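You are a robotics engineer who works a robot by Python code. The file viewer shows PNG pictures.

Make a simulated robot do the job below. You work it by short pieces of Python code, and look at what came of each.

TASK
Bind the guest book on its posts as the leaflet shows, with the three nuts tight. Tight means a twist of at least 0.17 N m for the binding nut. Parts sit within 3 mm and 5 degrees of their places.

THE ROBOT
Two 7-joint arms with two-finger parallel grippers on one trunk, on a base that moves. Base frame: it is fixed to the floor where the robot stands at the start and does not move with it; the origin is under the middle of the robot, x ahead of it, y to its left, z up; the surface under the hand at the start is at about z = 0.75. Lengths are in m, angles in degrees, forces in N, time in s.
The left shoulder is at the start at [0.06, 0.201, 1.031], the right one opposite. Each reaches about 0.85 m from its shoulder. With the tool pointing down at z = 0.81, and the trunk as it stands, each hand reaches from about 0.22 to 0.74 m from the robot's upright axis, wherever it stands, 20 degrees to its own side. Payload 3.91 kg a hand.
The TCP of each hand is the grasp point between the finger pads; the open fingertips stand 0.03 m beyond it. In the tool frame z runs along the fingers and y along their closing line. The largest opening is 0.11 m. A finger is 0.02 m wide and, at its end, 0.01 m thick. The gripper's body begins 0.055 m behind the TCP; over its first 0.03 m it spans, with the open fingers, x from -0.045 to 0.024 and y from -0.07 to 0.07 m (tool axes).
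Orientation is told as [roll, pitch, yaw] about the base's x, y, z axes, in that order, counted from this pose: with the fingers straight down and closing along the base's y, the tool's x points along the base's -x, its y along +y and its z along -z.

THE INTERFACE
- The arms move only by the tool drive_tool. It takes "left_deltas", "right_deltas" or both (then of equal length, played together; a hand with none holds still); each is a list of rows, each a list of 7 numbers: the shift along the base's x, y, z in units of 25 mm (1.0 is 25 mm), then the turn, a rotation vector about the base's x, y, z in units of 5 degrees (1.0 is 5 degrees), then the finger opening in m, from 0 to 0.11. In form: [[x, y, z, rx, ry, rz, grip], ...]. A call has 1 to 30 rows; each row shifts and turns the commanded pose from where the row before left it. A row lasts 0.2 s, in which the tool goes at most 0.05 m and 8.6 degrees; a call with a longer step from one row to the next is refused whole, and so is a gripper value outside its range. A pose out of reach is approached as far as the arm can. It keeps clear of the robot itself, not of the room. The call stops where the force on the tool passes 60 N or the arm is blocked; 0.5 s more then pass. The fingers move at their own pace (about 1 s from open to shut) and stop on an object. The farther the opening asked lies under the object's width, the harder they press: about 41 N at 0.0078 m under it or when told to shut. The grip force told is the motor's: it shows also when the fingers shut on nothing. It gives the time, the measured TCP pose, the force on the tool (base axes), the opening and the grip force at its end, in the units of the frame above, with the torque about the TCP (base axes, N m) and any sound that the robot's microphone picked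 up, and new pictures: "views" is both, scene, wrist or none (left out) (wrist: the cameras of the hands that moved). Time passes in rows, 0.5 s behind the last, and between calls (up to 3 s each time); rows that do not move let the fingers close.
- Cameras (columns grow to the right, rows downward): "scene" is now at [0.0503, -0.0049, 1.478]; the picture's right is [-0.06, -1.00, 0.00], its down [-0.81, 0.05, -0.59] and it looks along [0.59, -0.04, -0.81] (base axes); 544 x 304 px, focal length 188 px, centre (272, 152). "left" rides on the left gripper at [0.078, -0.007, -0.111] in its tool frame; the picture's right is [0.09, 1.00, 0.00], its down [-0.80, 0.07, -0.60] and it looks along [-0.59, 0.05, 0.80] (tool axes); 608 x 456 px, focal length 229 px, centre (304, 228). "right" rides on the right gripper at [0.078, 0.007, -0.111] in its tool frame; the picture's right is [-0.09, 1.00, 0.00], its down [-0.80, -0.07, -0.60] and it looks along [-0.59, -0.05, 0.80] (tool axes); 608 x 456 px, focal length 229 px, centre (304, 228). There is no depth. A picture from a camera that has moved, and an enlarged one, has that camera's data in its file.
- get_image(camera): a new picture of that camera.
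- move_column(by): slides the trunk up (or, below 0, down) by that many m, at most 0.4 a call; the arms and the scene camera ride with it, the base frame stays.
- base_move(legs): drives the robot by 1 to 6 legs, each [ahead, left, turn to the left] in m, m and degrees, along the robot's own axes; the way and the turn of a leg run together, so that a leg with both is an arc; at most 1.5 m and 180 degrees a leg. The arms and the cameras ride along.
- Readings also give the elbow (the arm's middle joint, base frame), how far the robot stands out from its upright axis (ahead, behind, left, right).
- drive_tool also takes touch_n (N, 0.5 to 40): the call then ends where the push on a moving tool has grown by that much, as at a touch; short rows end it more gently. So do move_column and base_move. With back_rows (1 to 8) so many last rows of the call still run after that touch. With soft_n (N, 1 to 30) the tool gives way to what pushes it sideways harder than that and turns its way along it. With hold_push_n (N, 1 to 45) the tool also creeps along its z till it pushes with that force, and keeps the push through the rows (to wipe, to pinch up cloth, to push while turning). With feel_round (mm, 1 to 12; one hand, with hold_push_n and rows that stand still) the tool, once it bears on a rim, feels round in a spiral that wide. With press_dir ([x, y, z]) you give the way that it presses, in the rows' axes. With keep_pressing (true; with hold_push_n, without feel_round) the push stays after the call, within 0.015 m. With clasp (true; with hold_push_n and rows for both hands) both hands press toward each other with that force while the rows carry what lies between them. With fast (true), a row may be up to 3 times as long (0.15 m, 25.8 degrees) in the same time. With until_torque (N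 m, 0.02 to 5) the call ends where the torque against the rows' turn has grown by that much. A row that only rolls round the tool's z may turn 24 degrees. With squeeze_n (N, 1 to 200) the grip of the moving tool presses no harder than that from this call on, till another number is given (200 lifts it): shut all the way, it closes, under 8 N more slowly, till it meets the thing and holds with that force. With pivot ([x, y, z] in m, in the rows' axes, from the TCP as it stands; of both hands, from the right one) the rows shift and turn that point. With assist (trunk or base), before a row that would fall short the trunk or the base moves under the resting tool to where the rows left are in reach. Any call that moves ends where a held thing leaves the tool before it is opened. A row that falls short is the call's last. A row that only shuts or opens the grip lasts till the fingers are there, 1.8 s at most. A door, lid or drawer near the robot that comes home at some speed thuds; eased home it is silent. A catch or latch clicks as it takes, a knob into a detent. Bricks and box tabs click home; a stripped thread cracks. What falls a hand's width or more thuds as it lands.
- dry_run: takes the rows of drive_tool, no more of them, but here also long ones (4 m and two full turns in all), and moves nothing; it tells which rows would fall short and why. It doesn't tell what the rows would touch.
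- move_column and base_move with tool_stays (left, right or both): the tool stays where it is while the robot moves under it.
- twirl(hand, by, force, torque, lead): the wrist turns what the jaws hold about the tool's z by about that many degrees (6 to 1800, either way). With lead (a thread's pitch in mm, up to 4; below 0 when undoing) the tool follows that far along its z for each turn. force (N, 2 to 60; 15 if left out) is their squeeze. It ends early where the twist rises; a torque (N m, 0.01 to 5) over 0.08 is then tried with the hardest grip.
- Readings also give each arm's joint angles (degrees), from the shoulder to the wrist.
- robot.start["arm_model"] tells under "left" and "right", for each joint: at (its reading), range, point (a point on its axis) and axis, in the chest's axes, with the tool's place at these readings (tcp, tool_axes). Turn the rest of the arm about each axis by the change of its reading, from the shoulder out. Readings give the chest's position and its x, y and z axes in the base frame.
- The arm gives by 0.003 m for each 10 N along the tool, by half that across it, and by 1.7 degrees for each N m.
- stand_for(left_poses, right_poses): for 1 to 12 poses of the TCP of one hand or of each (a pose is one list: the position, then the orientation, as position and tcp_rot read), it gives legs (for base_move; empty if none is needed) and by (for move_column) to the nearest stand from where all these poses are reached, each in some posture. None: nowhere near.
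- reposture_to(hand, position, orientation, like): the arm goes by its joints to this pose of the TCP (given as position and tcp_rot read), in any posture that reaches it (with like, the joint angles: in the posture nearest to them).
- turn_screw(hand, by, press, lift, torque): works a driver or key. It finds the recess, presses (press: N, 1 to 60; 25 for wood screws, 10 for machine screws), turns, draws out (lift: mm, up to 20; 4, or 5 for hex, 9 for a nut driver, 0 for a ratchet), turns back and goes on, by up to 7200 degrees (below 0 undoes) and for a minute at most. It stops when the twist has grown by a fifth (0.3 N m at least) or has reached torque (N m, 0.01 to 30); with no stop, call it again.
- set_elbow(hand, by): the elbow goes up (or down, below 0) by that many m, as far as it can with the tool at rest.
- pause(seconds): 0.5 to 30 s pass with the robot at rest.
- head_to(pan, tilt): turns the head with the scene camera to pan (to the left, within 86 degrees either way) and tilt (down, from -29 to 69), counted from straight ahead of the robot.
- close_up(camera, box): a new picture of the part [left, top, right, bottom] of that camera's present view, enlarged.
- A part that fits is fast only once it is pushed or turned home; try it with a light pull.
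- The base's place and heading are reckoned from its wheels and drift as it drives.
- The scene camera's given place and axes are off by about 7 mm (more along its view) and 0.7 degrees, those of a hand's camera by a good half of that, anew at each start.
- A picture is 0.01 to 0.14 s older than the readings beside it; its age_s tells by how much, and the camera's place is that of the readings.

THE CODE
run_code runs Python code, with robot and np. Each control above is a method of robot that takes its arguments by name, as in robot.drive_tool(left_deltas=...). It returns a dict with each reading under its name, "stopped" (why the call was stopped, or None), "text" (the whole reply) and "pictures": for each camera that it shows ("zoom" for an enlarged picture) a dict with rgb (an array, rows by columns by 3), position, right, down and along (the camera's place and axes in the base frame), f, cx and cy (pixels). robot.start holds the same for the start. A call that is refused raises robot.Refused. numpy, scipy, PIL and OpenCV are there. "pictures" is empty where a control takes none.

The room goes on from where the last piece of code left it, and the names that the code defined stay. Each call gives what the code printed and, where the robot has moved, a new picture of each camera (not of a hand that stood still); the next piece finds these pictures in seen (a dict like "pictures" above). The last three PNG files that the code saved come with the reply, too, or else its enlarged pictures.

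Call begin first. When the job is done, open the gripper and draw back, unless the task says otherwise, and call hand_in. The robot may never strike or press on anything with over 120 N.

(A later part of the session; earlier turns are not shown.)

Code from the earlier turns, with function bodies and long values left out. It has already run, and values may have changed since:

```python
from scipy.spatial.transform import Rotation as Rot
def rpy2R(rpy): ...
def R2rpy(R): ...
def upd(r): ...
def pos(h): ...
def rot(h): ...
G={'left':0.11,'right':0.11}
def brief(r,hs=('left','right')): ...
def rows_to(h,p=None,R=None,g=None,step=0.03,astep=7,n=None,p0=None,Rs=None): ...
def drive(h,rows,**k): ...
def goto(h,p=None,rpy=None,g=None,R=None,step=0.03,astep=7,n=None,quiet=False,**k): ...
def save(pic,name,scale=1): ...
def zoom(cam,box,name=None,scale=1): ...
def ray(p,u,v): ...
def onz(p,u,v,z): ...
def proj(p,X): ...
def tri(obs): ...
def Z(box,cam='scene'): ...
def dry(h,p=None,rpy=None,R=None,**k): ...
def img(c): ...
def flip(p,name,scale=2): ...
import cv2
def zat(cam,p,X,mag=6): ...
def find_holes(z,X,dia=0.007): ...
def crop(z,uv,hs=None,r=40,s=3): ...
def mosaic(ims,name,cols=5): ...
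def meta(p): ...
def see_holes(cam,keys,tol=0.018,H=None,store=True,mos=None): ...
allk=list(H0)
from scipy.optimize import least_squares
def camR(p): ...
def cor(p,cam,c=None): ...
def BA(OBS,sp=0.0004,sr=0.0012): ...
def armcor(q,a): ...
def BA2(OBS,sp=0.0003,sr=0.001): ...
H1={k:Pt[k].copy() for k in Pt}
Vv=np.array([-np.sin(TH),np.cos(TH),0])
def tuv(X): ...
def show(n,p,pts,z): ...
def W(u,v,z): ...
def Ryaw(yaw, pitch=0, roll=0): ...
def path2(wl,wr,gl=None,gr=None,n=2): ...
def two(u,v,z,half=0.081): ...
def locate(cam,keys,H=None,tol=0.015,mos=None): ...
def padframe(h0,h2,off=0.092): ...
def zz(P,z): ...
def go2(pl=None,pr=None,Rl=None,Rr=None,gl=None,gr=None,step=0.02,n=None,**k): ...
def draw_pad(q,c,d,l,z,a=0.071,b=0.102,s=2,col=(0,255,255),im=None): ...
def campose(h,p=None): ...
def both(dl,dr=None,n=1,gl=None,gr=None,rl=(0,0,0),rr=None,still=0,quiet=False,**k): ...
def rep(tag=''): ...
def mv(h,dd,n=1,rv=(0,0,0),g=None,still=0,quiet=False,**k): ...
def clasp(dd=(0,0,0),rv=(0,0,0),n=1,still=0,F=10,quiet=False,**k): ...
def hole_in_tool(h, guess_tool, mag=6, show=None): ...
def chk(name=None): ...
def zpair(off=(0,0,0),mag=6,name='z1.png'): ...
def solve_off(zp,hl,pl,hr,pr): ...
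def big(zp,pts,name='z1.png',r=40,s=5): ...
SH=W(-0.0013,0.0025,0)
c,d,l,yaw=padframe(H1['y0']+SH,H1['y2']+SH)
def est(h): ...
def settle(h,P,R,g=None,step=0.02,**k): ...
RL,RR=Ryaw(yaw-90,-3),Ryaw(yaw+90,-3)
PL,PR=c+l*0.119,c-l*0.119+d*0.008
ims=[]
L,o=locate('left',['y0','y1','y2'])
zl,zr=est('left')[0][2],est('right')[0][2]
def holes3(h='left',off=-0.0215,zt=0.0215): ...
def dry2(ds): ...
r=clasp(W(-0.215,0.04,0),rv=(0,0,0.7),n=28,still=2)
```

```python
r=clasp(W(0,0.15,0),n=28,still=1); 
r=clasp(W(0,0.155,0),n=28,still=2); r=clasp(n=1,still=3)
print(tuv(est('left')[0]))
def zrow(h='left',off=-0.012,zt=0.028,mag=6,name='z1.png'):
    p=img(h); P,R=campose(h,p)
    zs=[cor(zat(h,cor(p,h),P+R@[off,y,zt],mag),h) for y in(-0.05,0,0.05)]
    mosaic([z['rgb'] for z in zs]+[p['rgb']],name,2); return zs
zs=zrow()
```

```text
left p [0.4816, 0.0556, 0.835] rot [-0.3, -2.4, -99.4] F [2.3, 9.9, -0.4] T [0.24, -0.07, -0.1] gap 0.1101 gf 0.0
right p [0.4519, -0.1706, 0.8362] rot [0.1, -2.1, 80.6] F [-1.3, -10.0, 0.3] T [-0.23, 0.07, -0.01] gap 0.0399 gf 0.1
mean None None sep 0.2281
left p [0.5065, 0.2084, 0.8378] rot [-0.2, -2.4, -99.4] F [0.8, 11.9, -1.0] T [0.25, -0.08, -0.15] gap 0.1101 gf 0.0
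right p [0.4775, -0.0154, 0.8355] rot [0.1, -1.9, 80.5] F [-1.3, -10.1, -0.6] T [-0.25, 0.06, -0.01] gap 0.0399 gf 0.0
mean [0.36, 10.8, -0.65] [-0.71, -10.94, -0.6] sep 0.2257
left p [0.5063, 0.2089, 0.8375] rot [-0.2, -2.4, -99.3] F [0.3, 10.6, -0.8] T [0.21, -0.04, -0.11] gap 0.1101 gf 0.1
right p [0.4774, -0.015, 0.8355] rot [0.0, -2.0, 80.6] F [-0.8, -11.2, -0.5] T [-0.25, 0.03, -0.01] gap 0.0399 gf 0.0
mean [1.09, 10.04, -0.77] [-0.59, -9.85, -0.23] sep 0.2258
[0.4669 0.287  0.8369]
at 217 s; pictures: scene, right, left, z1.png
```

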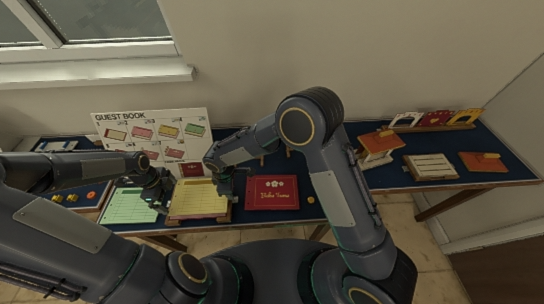

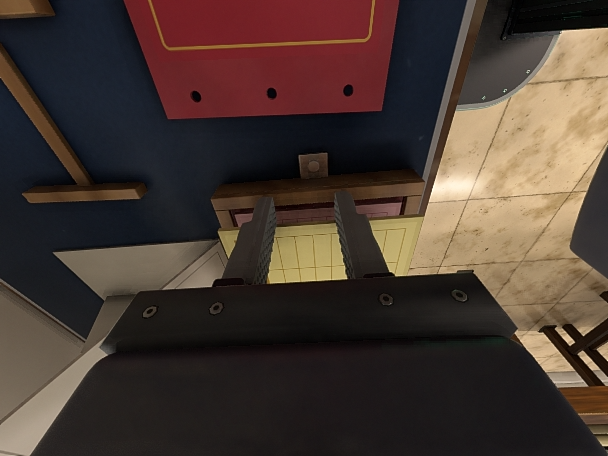

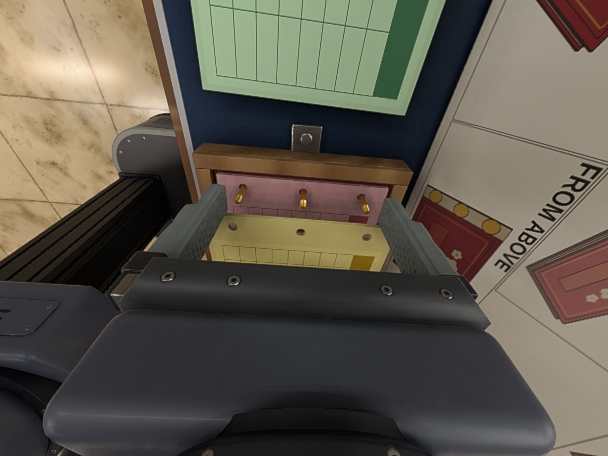

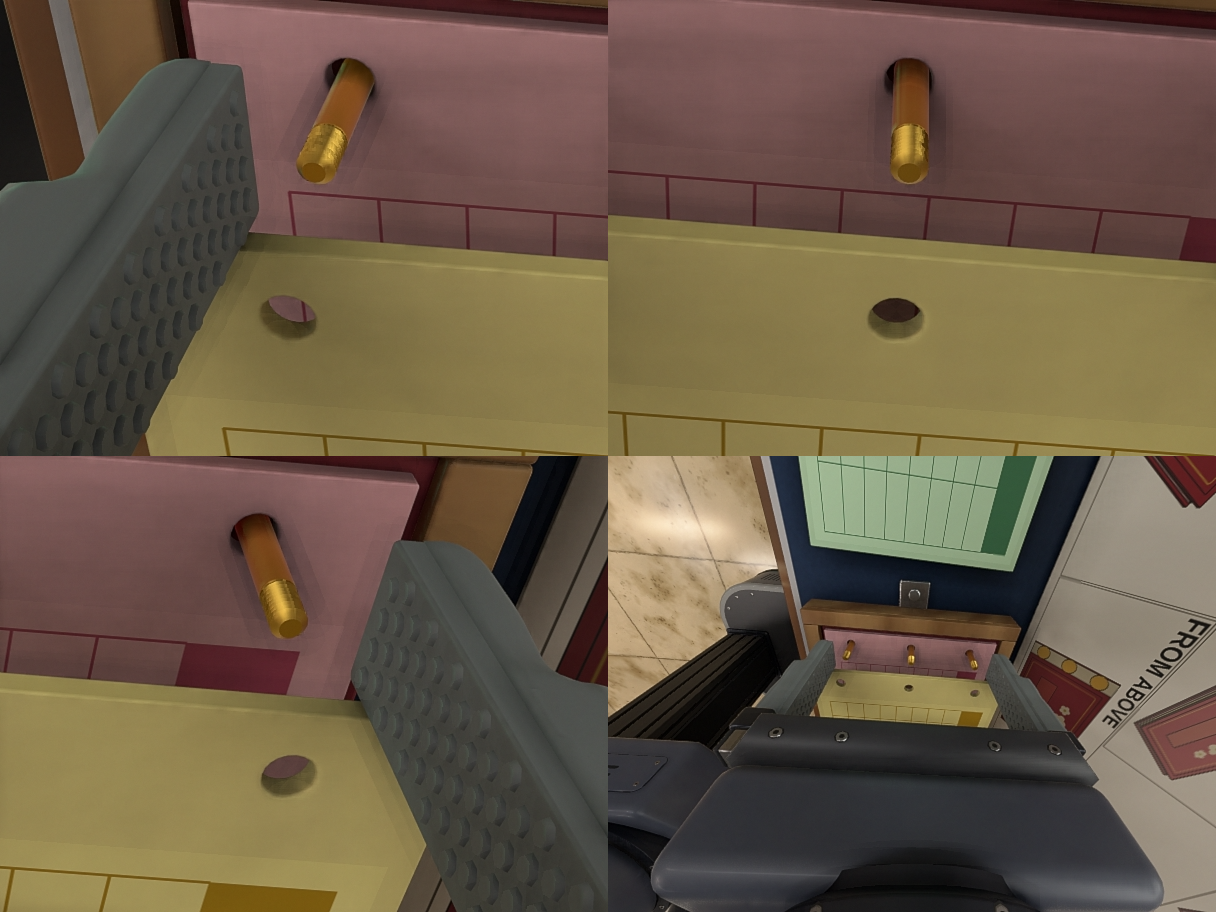

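```python
def rowfit(zs,px):
    f=lambda z_:np.array([onz(q_,*uv,z_) for q_,uv in zip(zs,px)])
    s=least_squares(lambda x:[np.linalg.norm(f(x[0])[2]-f(x[0])[0])-0.1],[0.8],x_scale=0.001); X=f(s.x[0])
    return X
def rowoff(zs,pp,hp):
    A,B=rowfit(zs,pp),rowfit(zs,hp)
    for a_,b_ in zip(A,B): print('post',tuv(a_),'hole',tuv(b_),'off mm',np.round(tuv(a_-b_)*1000,2))
    da,db=A[2]-A[0],B[2]-B[0]; t=np.degrees(np.arctan2(da[1],da[0])-np.arctan2(db[1],db[0])); print('turn',round(t,2))
    return (A-B).mean(0),t,A,B
def big3(zs,sets,name='z1.png',r=36,s=5):
    ims=[]
    for px in sets:
        for z,uv in zip(zs,px):
            im=crop(z,np.array(uv),r=r,s=s); cv2.drawMarker(im,(r*s,r*s),(0,255,255),cv2.MARKER_CROSS,14,1); ims.append(im)
    mosaic(ims,name,3)
pp=[(315,172),(301,173),(290,172)]; hp=[(289,317),(288,318),(289,320)]
off,t,A,B=rowoff(zs,pp,hp); big3(zs,[pp,hp])
```

```text
post [0.4168 0.2765 0.8007] hole [0.4164 0.2656 0.8166] off mm [  0.48  10.9  -15.87]
post [0.4667 0.2763 0.8007] hole [0.4661 0.2652 0.8166] off mm [  0.56  11.09 -15.87]
post [0.5168 0.2762 0.8007] hole [0.5163 0.2645 0.8166] off mm [  0.48  11.77 -15.87]
turn 0.5
at 217 s; pictures: z1.png
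```

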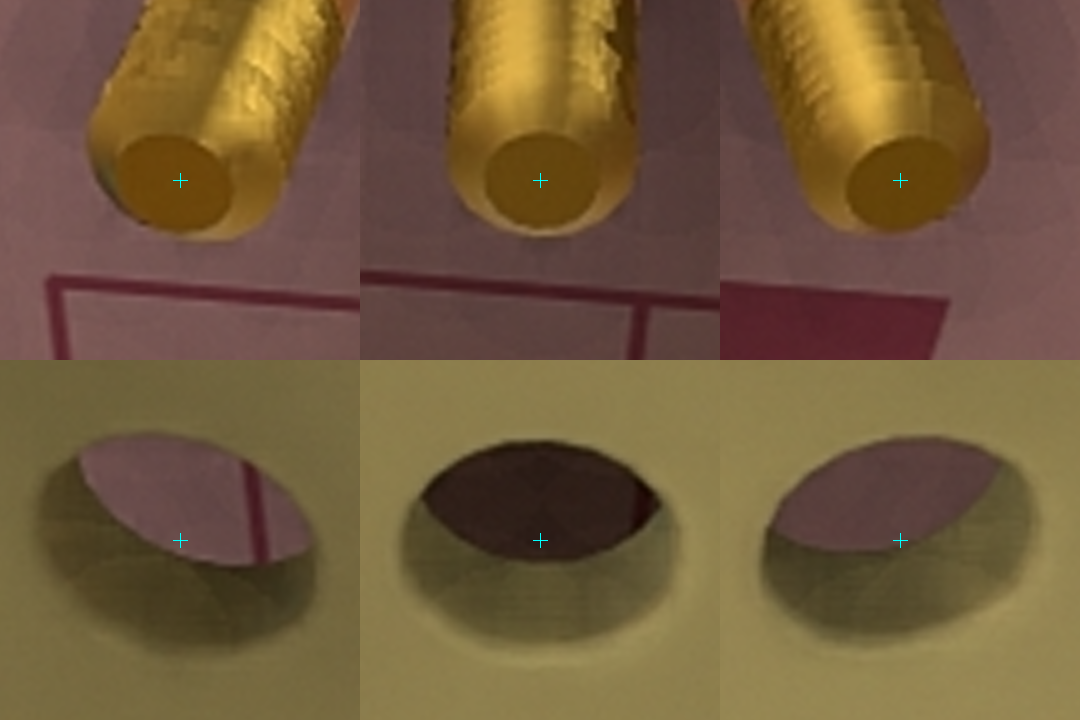

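```python
r=clasp(W(0.0005+0.0008,0.002,-0.007),rv=(0,0,0.45),n=5,still=3)
zs=zrow()
print([proj(z,a_) for z,a_ in zip(zs,A)])
```

```text
left p [0.507, 0.2119, 0.8285] rot [-0.3, -2.2, -99.0] F [0.7, 9.6, -0.8] T [0.26, -0.02, -0.11] gap 0.1101 gf 0.1
right p [0.4794, -0.0123, 0.8294] rot [0.1, -2.1, 81.0] F [-0.6, -9.5, -0.9] T [-0.25, 0.04, 0.0] gap 0.0399 gf 0.0
mean [1.05, 9.26, -0.5] [-0.81, -9.56, -0.69] sep 0.2259
[array([305.5854, 225.3678]), array([300.6234, 228.3617]), array([297.6254, 229.2513])]
at 219 s; pictures: scene, right, left, z1.png
```

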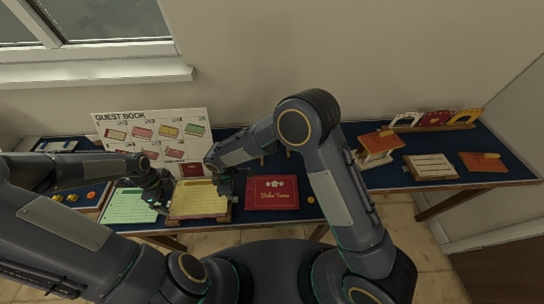

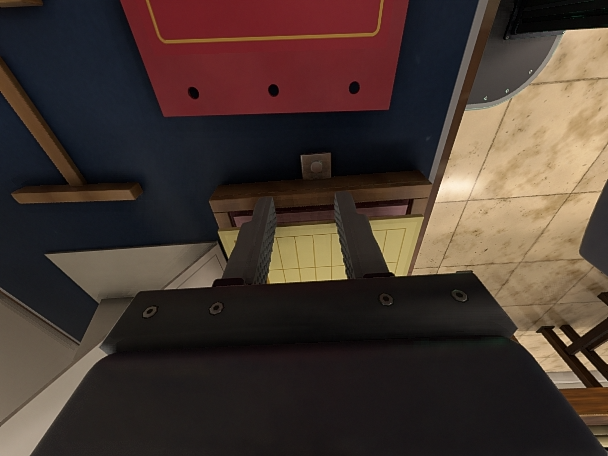

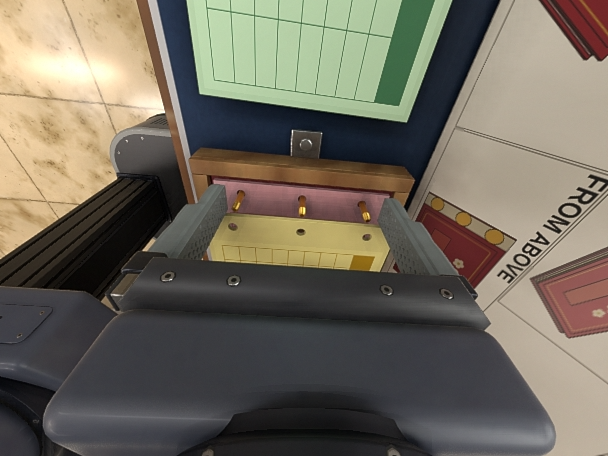

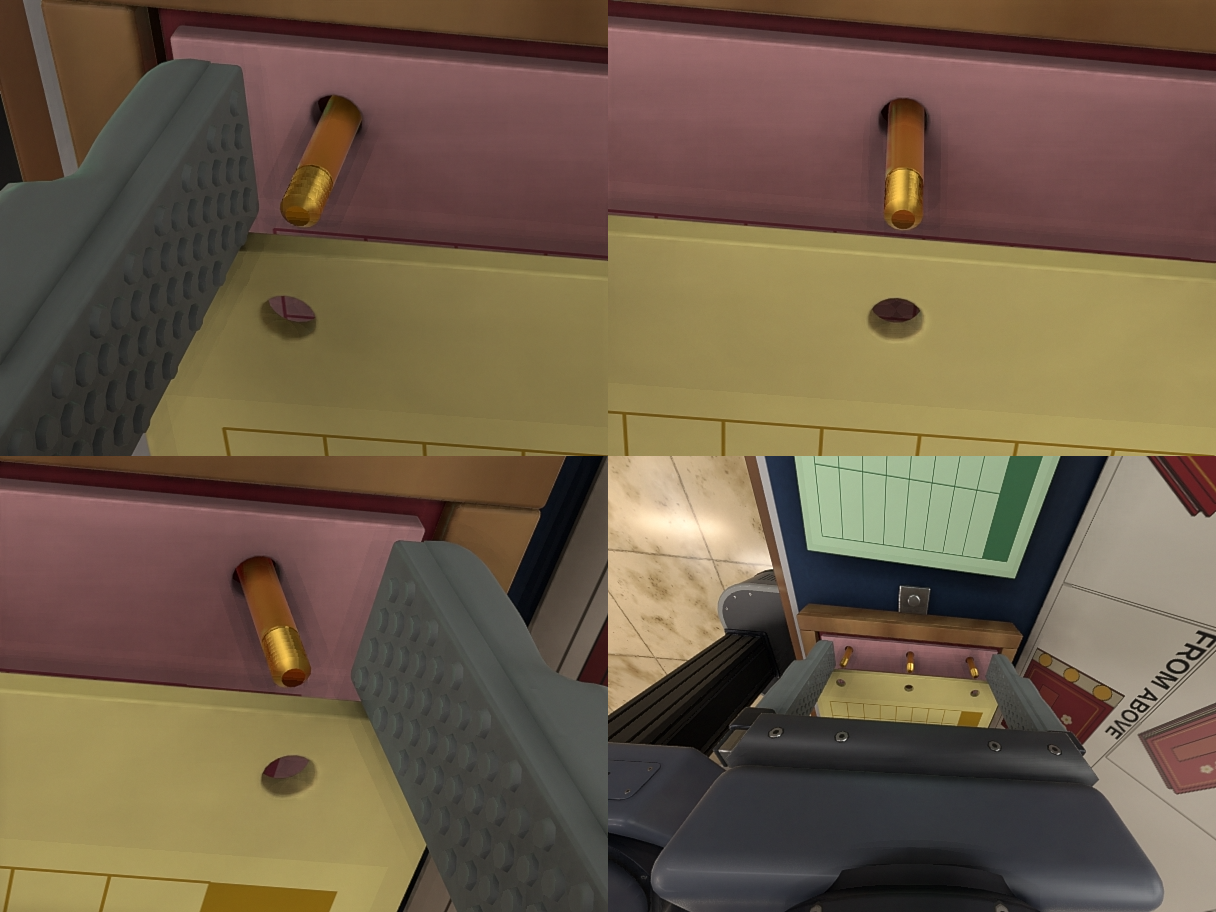

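```python
pp=[(298,216),(295.5,219),(293,221)]; hp=[(288.6,317.3),(288,318),(289,319.7)]
off,t,A,B=rowoff(zs,pp,hp); big3(zs,[pp,hp])
```

```text
post [0.416  0.2777 0.8006] hole [0.4161 0.2686 0.8092] off mm [-0.08  9.13 -8.55]
post [0.4659 0.2775 0.8006] hole [0.4659 0.2685 0.8092] off mm [ 0.04  9.   -8.55]
post [0.516  0.2774 0.8006] hole [0.5161 0.2682 0.8092] off mm [-0.08  9.15 -8.55]
turn 0.01
at 219 s; pictures: z1.png
```

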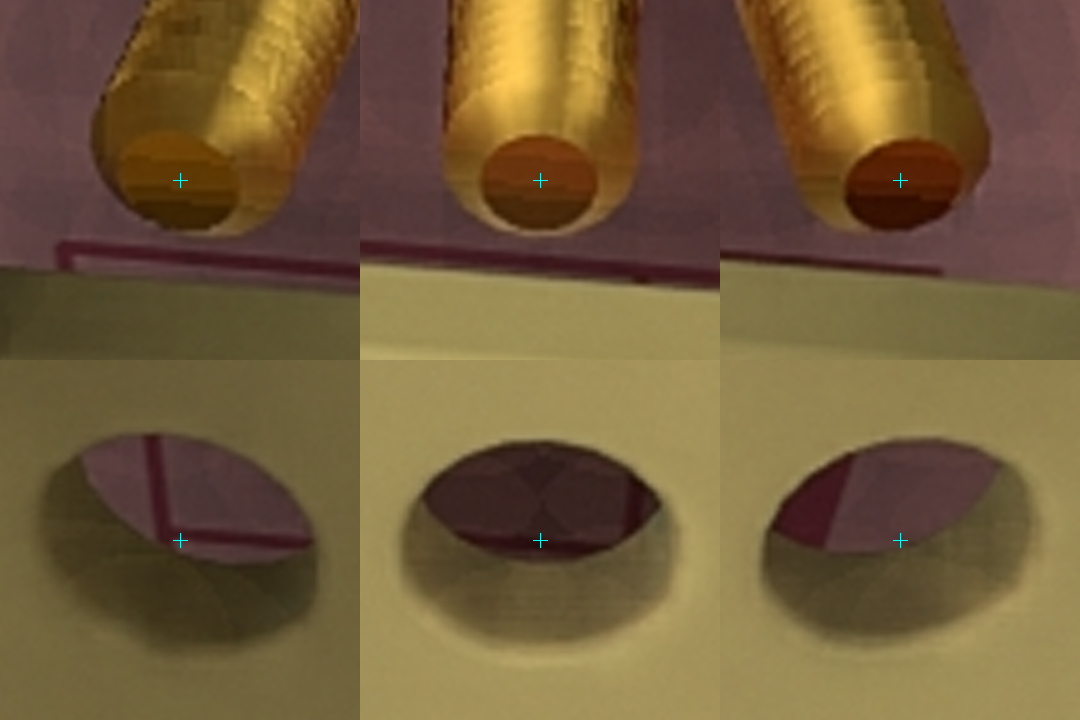

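```python
def fz(r): return r['left_mean force'][2]+r['right_mean force'][2]
def lower(steps,lim=1.0):
    tot=0
    for s_ in steps:
        r=clasp(W(0,0,-s_),n=max(2,int(s_/0.0012)),still=3,quiet=True); tot+=s_
        print(round(tot*1000,1),'z',r['left_position'][2],r['right_position'][2],r['left_mean force'],r['right_mean force'],r['stopped'])
        if fz(r)>lim or r['stopped']: return False
    return True
r=clasp(W(0,0.0091,0),n=6,still=3)
lower([0.004,0.002,0.002,0.002]); zs=zrow()
```

```text
left p [0.5087, 0.2193, 0.829] rot [-0.3, -2.2, -98.9] F [1.3, 10.1, -0.8] T [0.27, -0.04, -0.06] gap 0.1101 gf 0.1
right p [0.4791, -0.0053, 0.8295] rot [0.1, -2.0, 81.0] F [-2.1, -10.2, -1.5] T [-0.22, 0.03, 0.05] gap 0.0399 gf 0.1
mean [0.66, 10.01, 0.09] [-1.08, -10.42, -0.54] sep 0.2265
4.0 z 0.8258 0.8251 [1.06, 10.02, -0.43] [-1.11, -9.86, -0.44] None
6.0 z 0.8225 0.8223 [0.87, 10.39, -0.59] [-0.78, -10.09, -0.7] None
8.0 z 0.8217 0.8214 [0.94, 10.22, -0.47] [-0.64, -10.21, -0.18] None
10.0 z 0.8195 0.8183 [0.95, 10.54, -0.22] [-1.34, -10.39, -0.5] None
at 226 s; pictures: scene, right, left, z1.png
```

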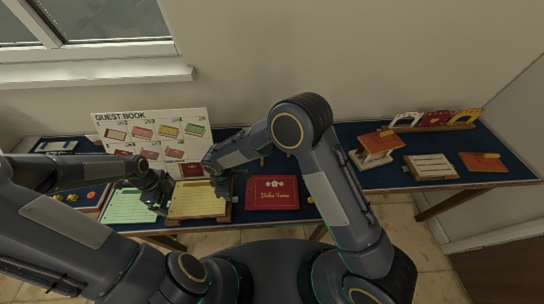

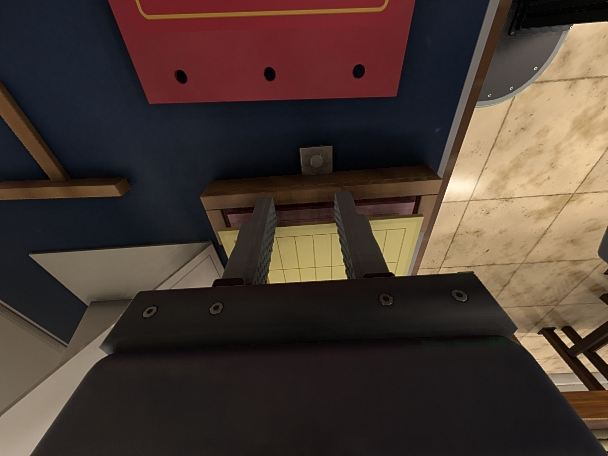

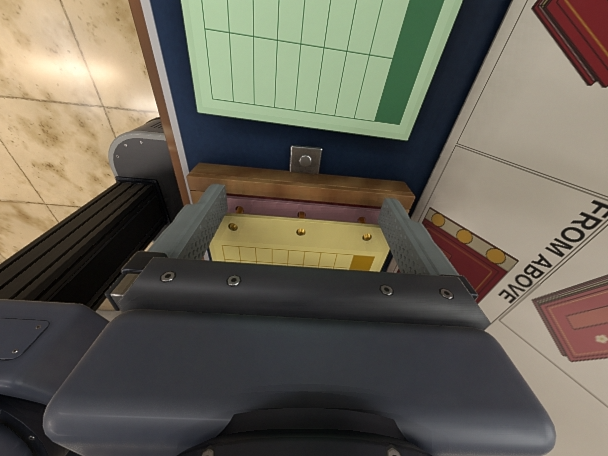

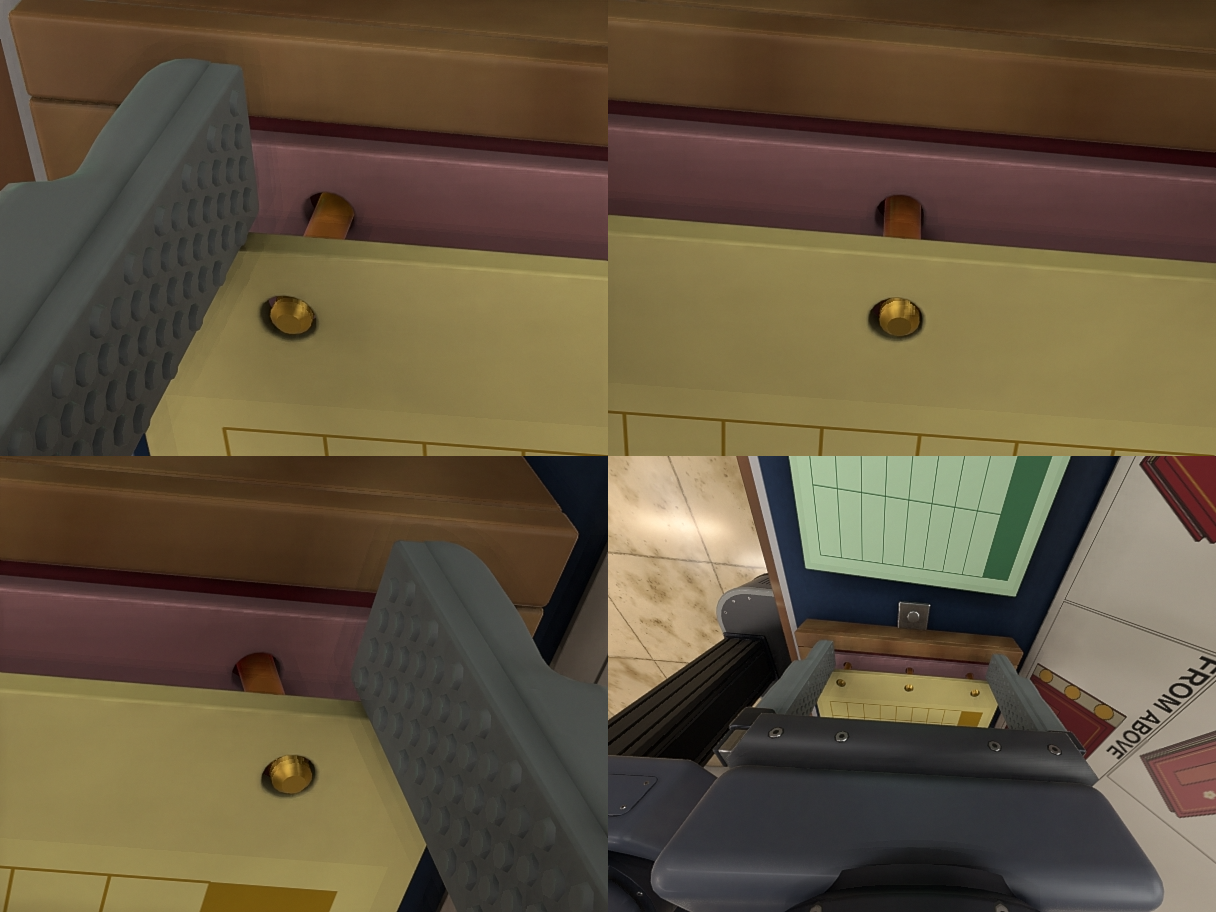

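```python
r=clasp(W(0.0003,0,-0.002),n=2,quiet=True)
lower([0.006,0.0012,0.0012,0.0012,0.0012,0.0012],lim=0.5)
r=clasp(W(0,0,0.0012),n=2,still=2)
r=both(Vv*0.009,-Vv*0.009,n=12,still=2)
r=both([0,0,0.045],n=8,still=2)
zs=zrow(off=-0.03,zt=0.07)
```

```text
6.0 z 0.8121 0.8114 [0.81, 10.17, -0.49] [-0.6, -10.06, -0.15] None
7.2 z 0.8097 0.8091 [1.19, 9.62, -0.35] [-1.22, -9.5, -0.66] None
8.4 z 0.8088 0.8078 [1.34, 10.45, -0.19] [-1.41, -10.56, -0.41] None
9.6 z 0.8081 0.8073 [1.15, 9.01, -0.19] [-1.03, -8.7, -0.56] None
10.8 z 0.8073 0.8078 [1.01, 9.71, 0.72] [-1.17, -10.13, -0.88] None
12.0 z 0.8071 0.8075 [0.16, 9.4, 3.95] [-0.65, -10.56, 0.84] None
left p [0.5095, 0.2204, 0.8075] rot [-0.2, -2.2, -98.9] F [1.4, 9.7, -1.3] T [0.24, -0.06, -0.06] gap 0.1101 gf 0.0
right p [0.4816, -0.0043, 0.8075] rot [0.0, -2.0, 81.0] F [-1.1, -10.4, 1.2] T [-0.29, 0.04, 0.04] gap 0.0399 gf 0.1
mean [1.05, 9.25, 0.08] [-0.66, -10.53, 1.03] sep 0.2264
left p [0.5097, 0.2244, 0.8061] rot [-0.1, -3.1, -99.1] F [0.2, -2.4, 2.5] T [-0.07, -0.03, -0.05] gap 0.1101 gf 0.1
right p [0.4801, -0.0113, 0.8078] rot [0.0, -3.0, 81.1] F [0.0, -0.5, 0.2] T [0.02, -0.01, -0.01] gap 0.0399 gf 0.1
left p [0.5086, 0.2228, 0.8507] rot [-0.2, -3.0, -99.0] F [-0.4, 0.2, -0.2] T [-0.01, 0.02, 0.01] gap 0.1101 gf 0.1
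right p [0.4806, -0.01, 0.8512] rot [0.1, -2.9, 81.1] F [0.3, -0.6, 0.2] T [0.0, 0.0, -0.02] gap 0.0399 gf 0.0
at 242 s; pictures: scene, right, left, z1.png
```

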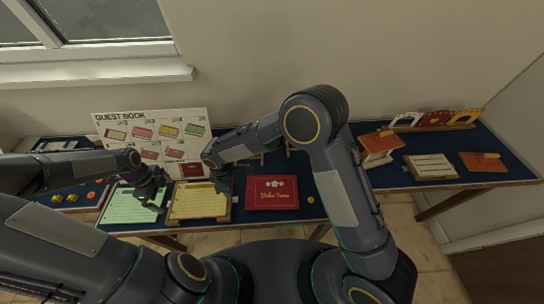

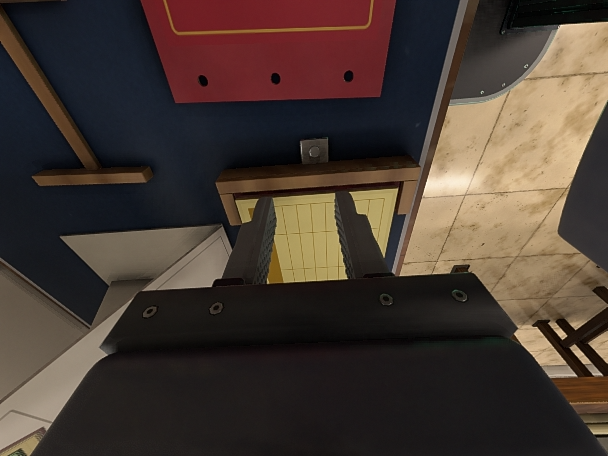

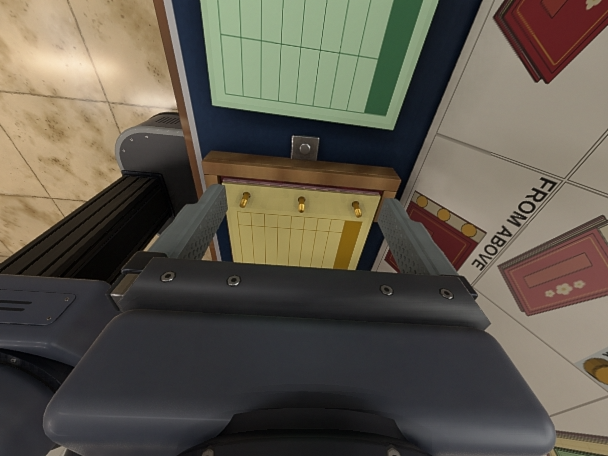

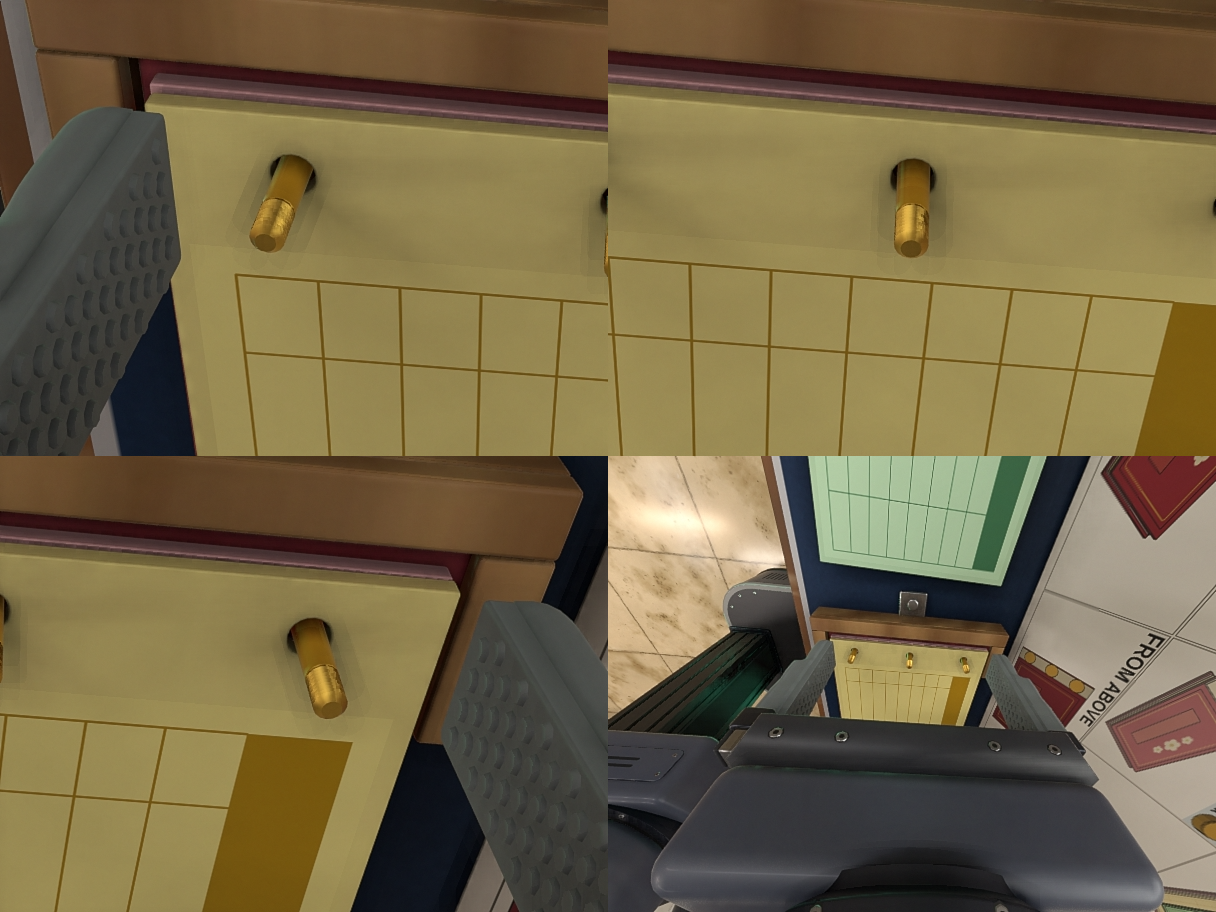

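```python
r=both(W(0,-0.10,0.04),n=8,still=1)
r=upd(robot.base_move(legs=[[0,0.36,0]])); print(r['robot x, y, heading'],r['stopped']); brief(r)
for cam in ('left','right','scene'):
    L,o=locate(cam,[k for k in allk if k[0] in 'gcs'],tol=0.03 if cam=='scene' else 0.02)
    print(cam,{k:np.round(tuv(L[k]-H1[k])[:2]*1000,1) for k in L})
save(img('scene'),'z1.png',2)
```

```text
left p [0.4923, 0.1255, 0.8908] rot [-0.2, -3.0, -98.8] F [-1.2, 0.2, 0.3] T [-0.03, -0.03, 0.03] gap 0.1101 gf 0.1
right p [0.4658, -0.109, 0.8914] rot [-0.1, -3.0, 81.2] F [0.5, -0.2, -0.1] T [0.0, 0.02, -0.02] gap 0.0399 gf 0.1
[0.1458, 0.2448, -9.0] None
left p [0.5462, 0.4761, 0.8909] rot [-0.2, -3.1, -98.3] F [-0.4, -0.6, 0.3] T [0.02, 0.03, 0.04] gap 0.1101 gf 0.1
right p [0.5222, 0.2413, 0.891] rot [0.1, -2.9, 81.5] F [-0.1, 0.6, -0.6] T [0.01, 0.0, -0.01] gap 0.0399 gf 0.0
left {'g0': array([-0.3, -3. ]), 'g1': array([-0. , -3.2]), 'g2': array([ 0.1, -3.6])}
right {}
scene {'c0': array([-1., -1.]), 'c1': array([-1. , -0.8]), 'c2': array([-1. , -0.8]), 'g0': array([-1.7, -1.1]), 'g1': array([-1.4, -1. ]), 'g2': array([-1.2, -0.7]), 's0': array([-1.2, -0.3])}
at 247 s; pictures: scene, right, left, z1.png
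```

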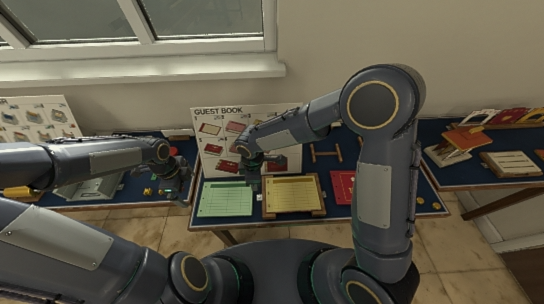

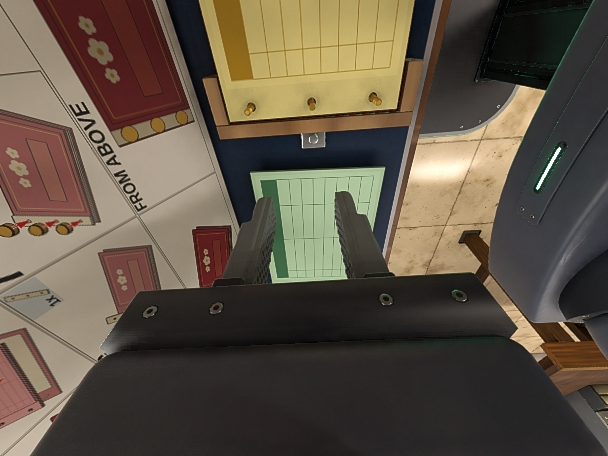

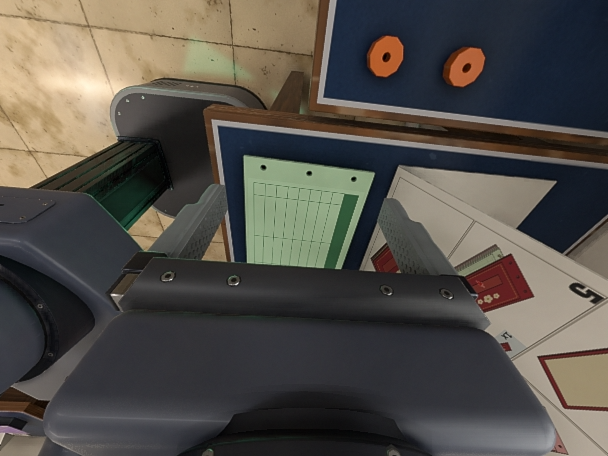

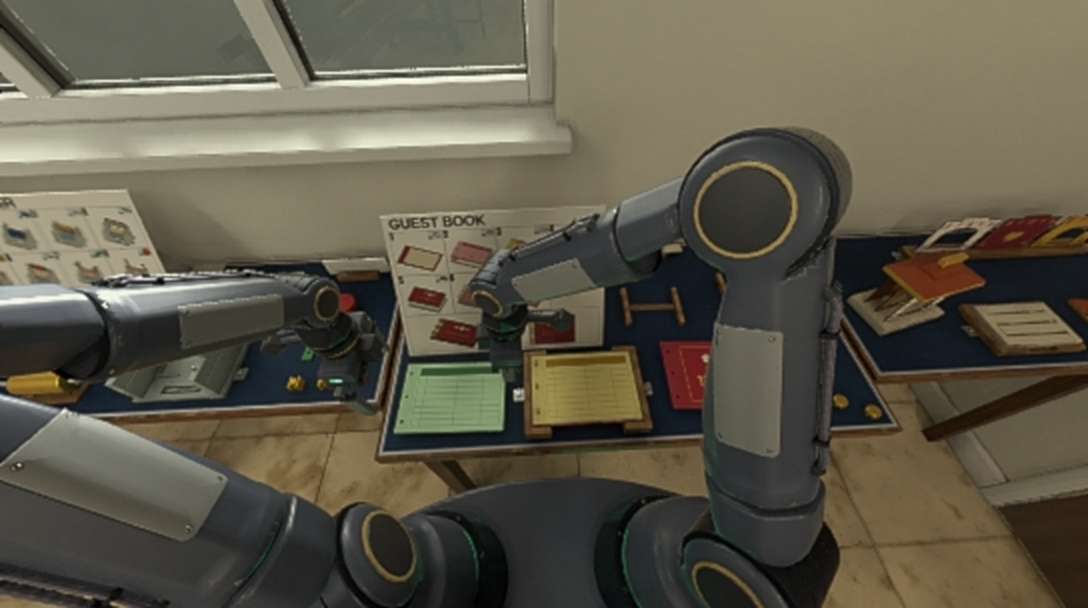

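```python
Hg={k:zz(H1[k],0.768) for k in('g0','g1','g2')}
L,o=locate('left',['g0','g1','g2'],H=Hg); print({k:tuv(L[k]) for k in L},np.linalg.norm(L['g0']-L['g2']))
c,d,l,yaw=padframe(L['g0'],L['g2']); c=c+W(0,0.0008,0); print(tuv(c),yaw)
RL,RR=Ryaw(yaw-90,-3),Ryaw(yaw+90,-3)
PL,PR=c+l*0.119,c-l*0.119
settle('left',zz(PL,0.82),RL); r=settle('right',zz(PR,0.82),RR,step=0.015); print(r['left_joint angles'],r['right_joint angles'])
ims=[]
for h in('left','right'):
    q=cor(img(h),h); ims.append(draw_pad(q,c,d,l,0.768)[200:600])
L2,o=locate('left',['g0','g1','g2'],H=Hg); print({k:np.round(tuv(L2[k]-L[k])[:2]*1000,1) for k in L2})
mosaic(ims,'z1.png',1)
print(tuv(est('left')[0]-PL),tuv(est('right')[0]-PR))
```

```text
{'g0': array([0.4205, 0.5337, 0.768 ]), 'g1': array([0.4708, 0.5322, 0.768 ]), 'g2': array([0.5212, 0.5307, 0.768 ])} 0.10074323033639643
[0.4681 0.441  0.768 ] -10.910902493513877
left p [0.5528, 0.4777, 0.8202] rot [-0.1, -3.0, -101.1] F [0.1, 0.8, -0.4] T [-0.02, -0.03, -0.02] gap 0.1101 gf 0.0
right p [0.5084, 0.2434, 0.8203] rot [-0.1, -2.7, 79.1] F [-1.1, -0.6, -1.6] T [0.03, -0.01, 0.0] gap 0.0399 gf 0.1
[28.5, 28.8, 12.9, 121.2, -44.3, 33.3, -71.7] [-35.3, 52.9, 3.0, 107.8, -30.2, 33.5, -23.4]
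{'g0': array([-1.4,  1.4]), 'g1': array([-1.6,  1.4]), 'g2': array([-1.8,  1.3])}
[-0.0027  0.0003  0.0519] [-0.0011 -0.0003  0.0518]
at 249 s; pictures: scene, right, left, z1.png
```

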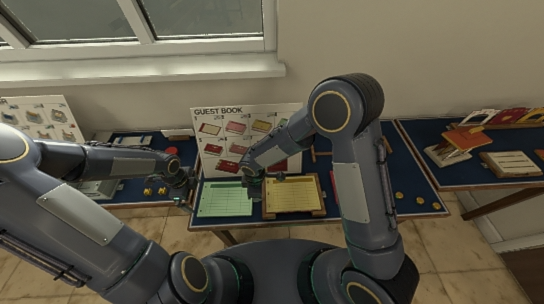

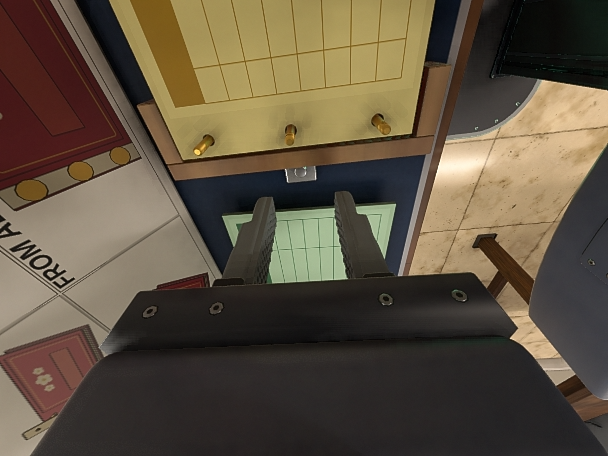

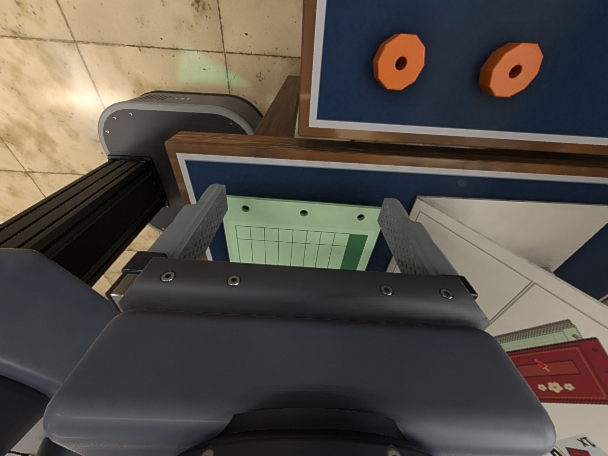

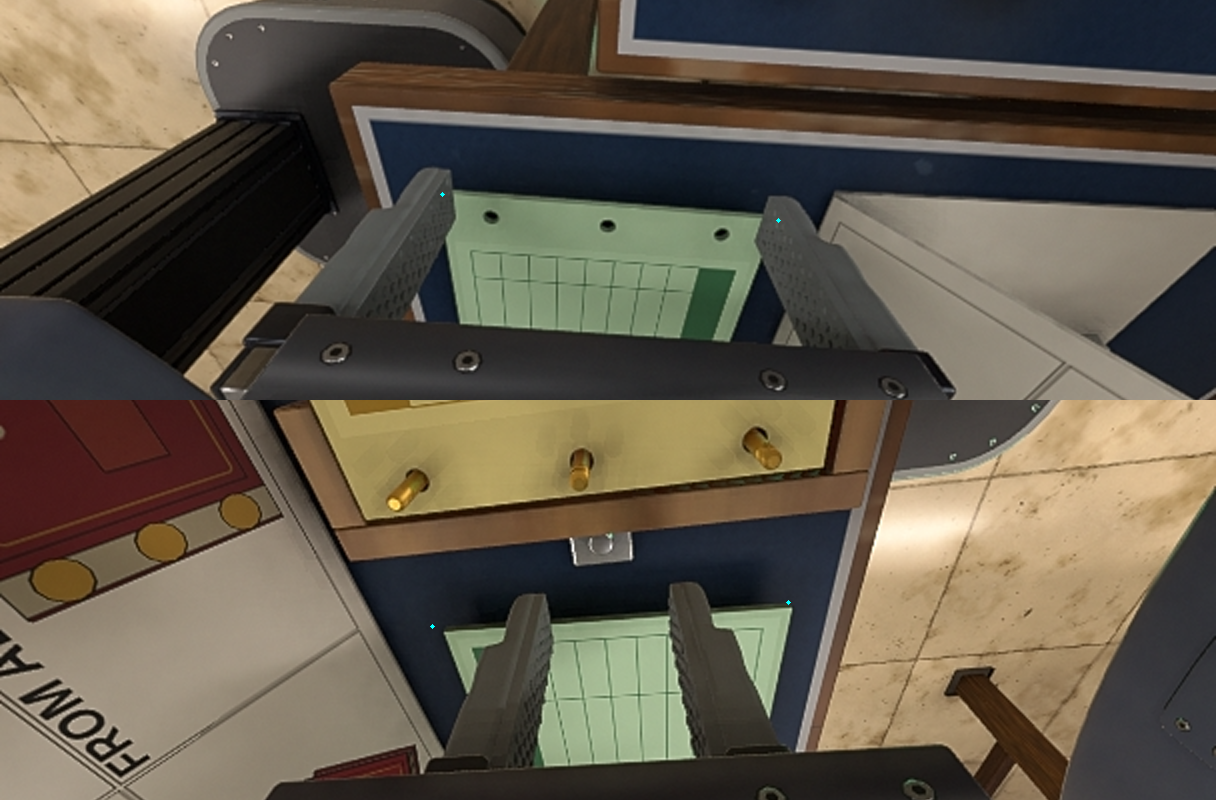

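```python
zl,zr=est('left')[0][2],est('right')[0][2]; print(zl,zr)
r=both(W(0,0.001,0.7895-zl),W(-0.002,0.002,0.790-zr),n=10,still=1,touch_n=3)
assert not r['stopped']
print(est('left')[0][2],est('right')[0][2])
r=clasp(n=1,still=12)
h0=holes3()
r=clasp([0,0,0.012],n=6,still=4); h1=holes3()
save(img('scene'),'z1.png',1)
```

```text
0.8199184478413557 0.819791614459477
left p [0.553, 0.4799, 0.7889] rot [0.0, -3.0, -101.1] F [0.2, 0.2, 0.9] T [-0.03, 0.0, -0.01] gap 0.1101 gf 0.0
right p [0.5069, 0.2465, 0.7906] rot [-0.1, -2.7, 79.1] F [0.1, -0.1, 0.0] T [-0.04, 0.02, 0.05] gap 0.0399 gf 0.0
0.7890079297475163 0.7904791936176387
left p [0.5545, 0.4739, 0.7883] rot [0.0, -2.2, -101.0] F [2.1, 9.7, 1.9] T [0.24, -0.03, 0.04] gap 0.1102 gf 0.1
right p [0.5075, 0.252, 0.7912] rot [0.1, -2.0, 78.9] F [-1.6, -10.3, 4.4] T [-0.3, 0.03, 0.03] gap 0.0399 gf 0.0
mean [2.21, 7.96, 1.21] [-1.52, -8.53, 2.93] sep 0.2268
holes [array([-70.7789,  -1.4795]), array([-3.0789,  3.399 ]), array([62.6831,  8.3863])]
left p [0.5549, 0.4741, 0.8018] rot [-0.1, -2.2, -101.0] F [2.4, 10.0, -0.1] T [0.22, -0.08, 0.05] gap 0.1102 gf 0.1
right p [0.508, 0.2533, 0.802] rot [0.1, -2.1, 79.1] F [-2.0, -9.6, 0.7] T [-0.24, 0.07, 0.0] gap 0.0399 gf 0.1
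mean [2.24, 9.81, -0.29] [-2.33, -9.71, -0.63] sep 0.2257
holes [array([-70.7961,  -1.4587]), array([-3.0589,  3.3592]), array([62.6719,  8.3235])]
at 257 s; pictures: scene, right, left, z1.png
```

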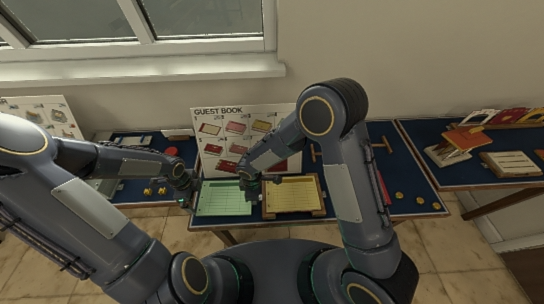

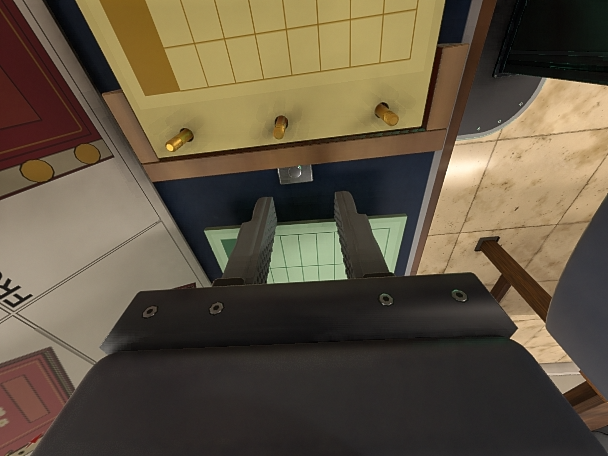

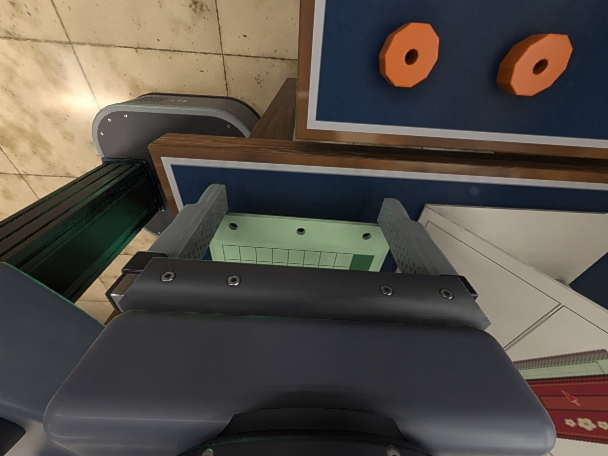

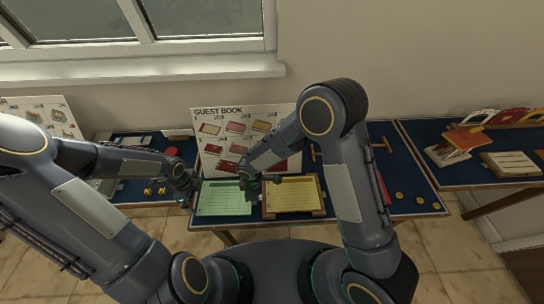

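```python
r=dry2([W(0,0,0.04),W(0,-0.275,0),W(0,0,-0.03)])
assert 'every row' in r['text']
r=clasp([0,0,0.04],n=8,still=1,quiet=True)
r=clasp(W(0,-0.135,0),rv=(0,0,1.8),n=27,still=1)
dv=0.2835-tuv(est('left')[0])[1]; du=0.466-tuv(est('left')[0])[0]; print(du,dv)
r=clasp(W(du,dv,0),n=27,still=2)
r=clasp(W(0,0,-0.009),n=5,still=3)
print(tuv(est('left')[0])); zs=zrow()
```

```text
every row is in reach
left p [0.5276, 0.3413, 0.8405] rot [0.0, -2.2, -98.9] F [2.3, 10.6, -0.3] T [0.29, -0.07, 0.02] gap 0.1102 gf 0.4
right p [0.4907, 0.1199, 0.8429] rot [0.0, -2.4, 81.3] F [-1.4, -9.9, -0.6] T [-0.24, 0.07, 0.08] gap 0.0399 gf 0.0
mean None None sep 0.2245
-0.0002344921113043852 -0.1381096929687871
left p [0.5067, 0.2052, 0.8409] rot [0.1, -2.1, -98.9] F [1.2, 10.7, -0.2] T [0.3, -0.05, 0.0] gap 0.1102 gf 0.2
right p [0.4687, -0.0165, 0.842] rot [-0.1, -2.5, 81.1] F [-2.0, -11.2, -0.7] T [-0.25, 0.03, 0.05] gap 0.0399 gf 0.3
mean [1.39, 9.37, -0.84] [-1.32, -9.63, -0.66] sep 0.2249
left p [0.5071, 0.2064, 0.8323] rot [0.2, -2.1, -98.9] F [1.9, 8.9, 0.6] T [0.23, -0.05, 0.04] gap 0.1102 gf 0.0
right p [0.4687, -0.0173, 0.8342] rot [0.0, -2.5, 81.1] F [-1.5, -8.7, -0.6] T [-0.23, 0.13, 0.09] gap 0.0399 gf 0.6
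mean [1.78, 9.65, -0.43] [-1.9, -9.74, -0.39] sep 0.227
[0.4676 0.2848 0.8317]
at 273 s; pictures: scene, right, left, z1.png
```

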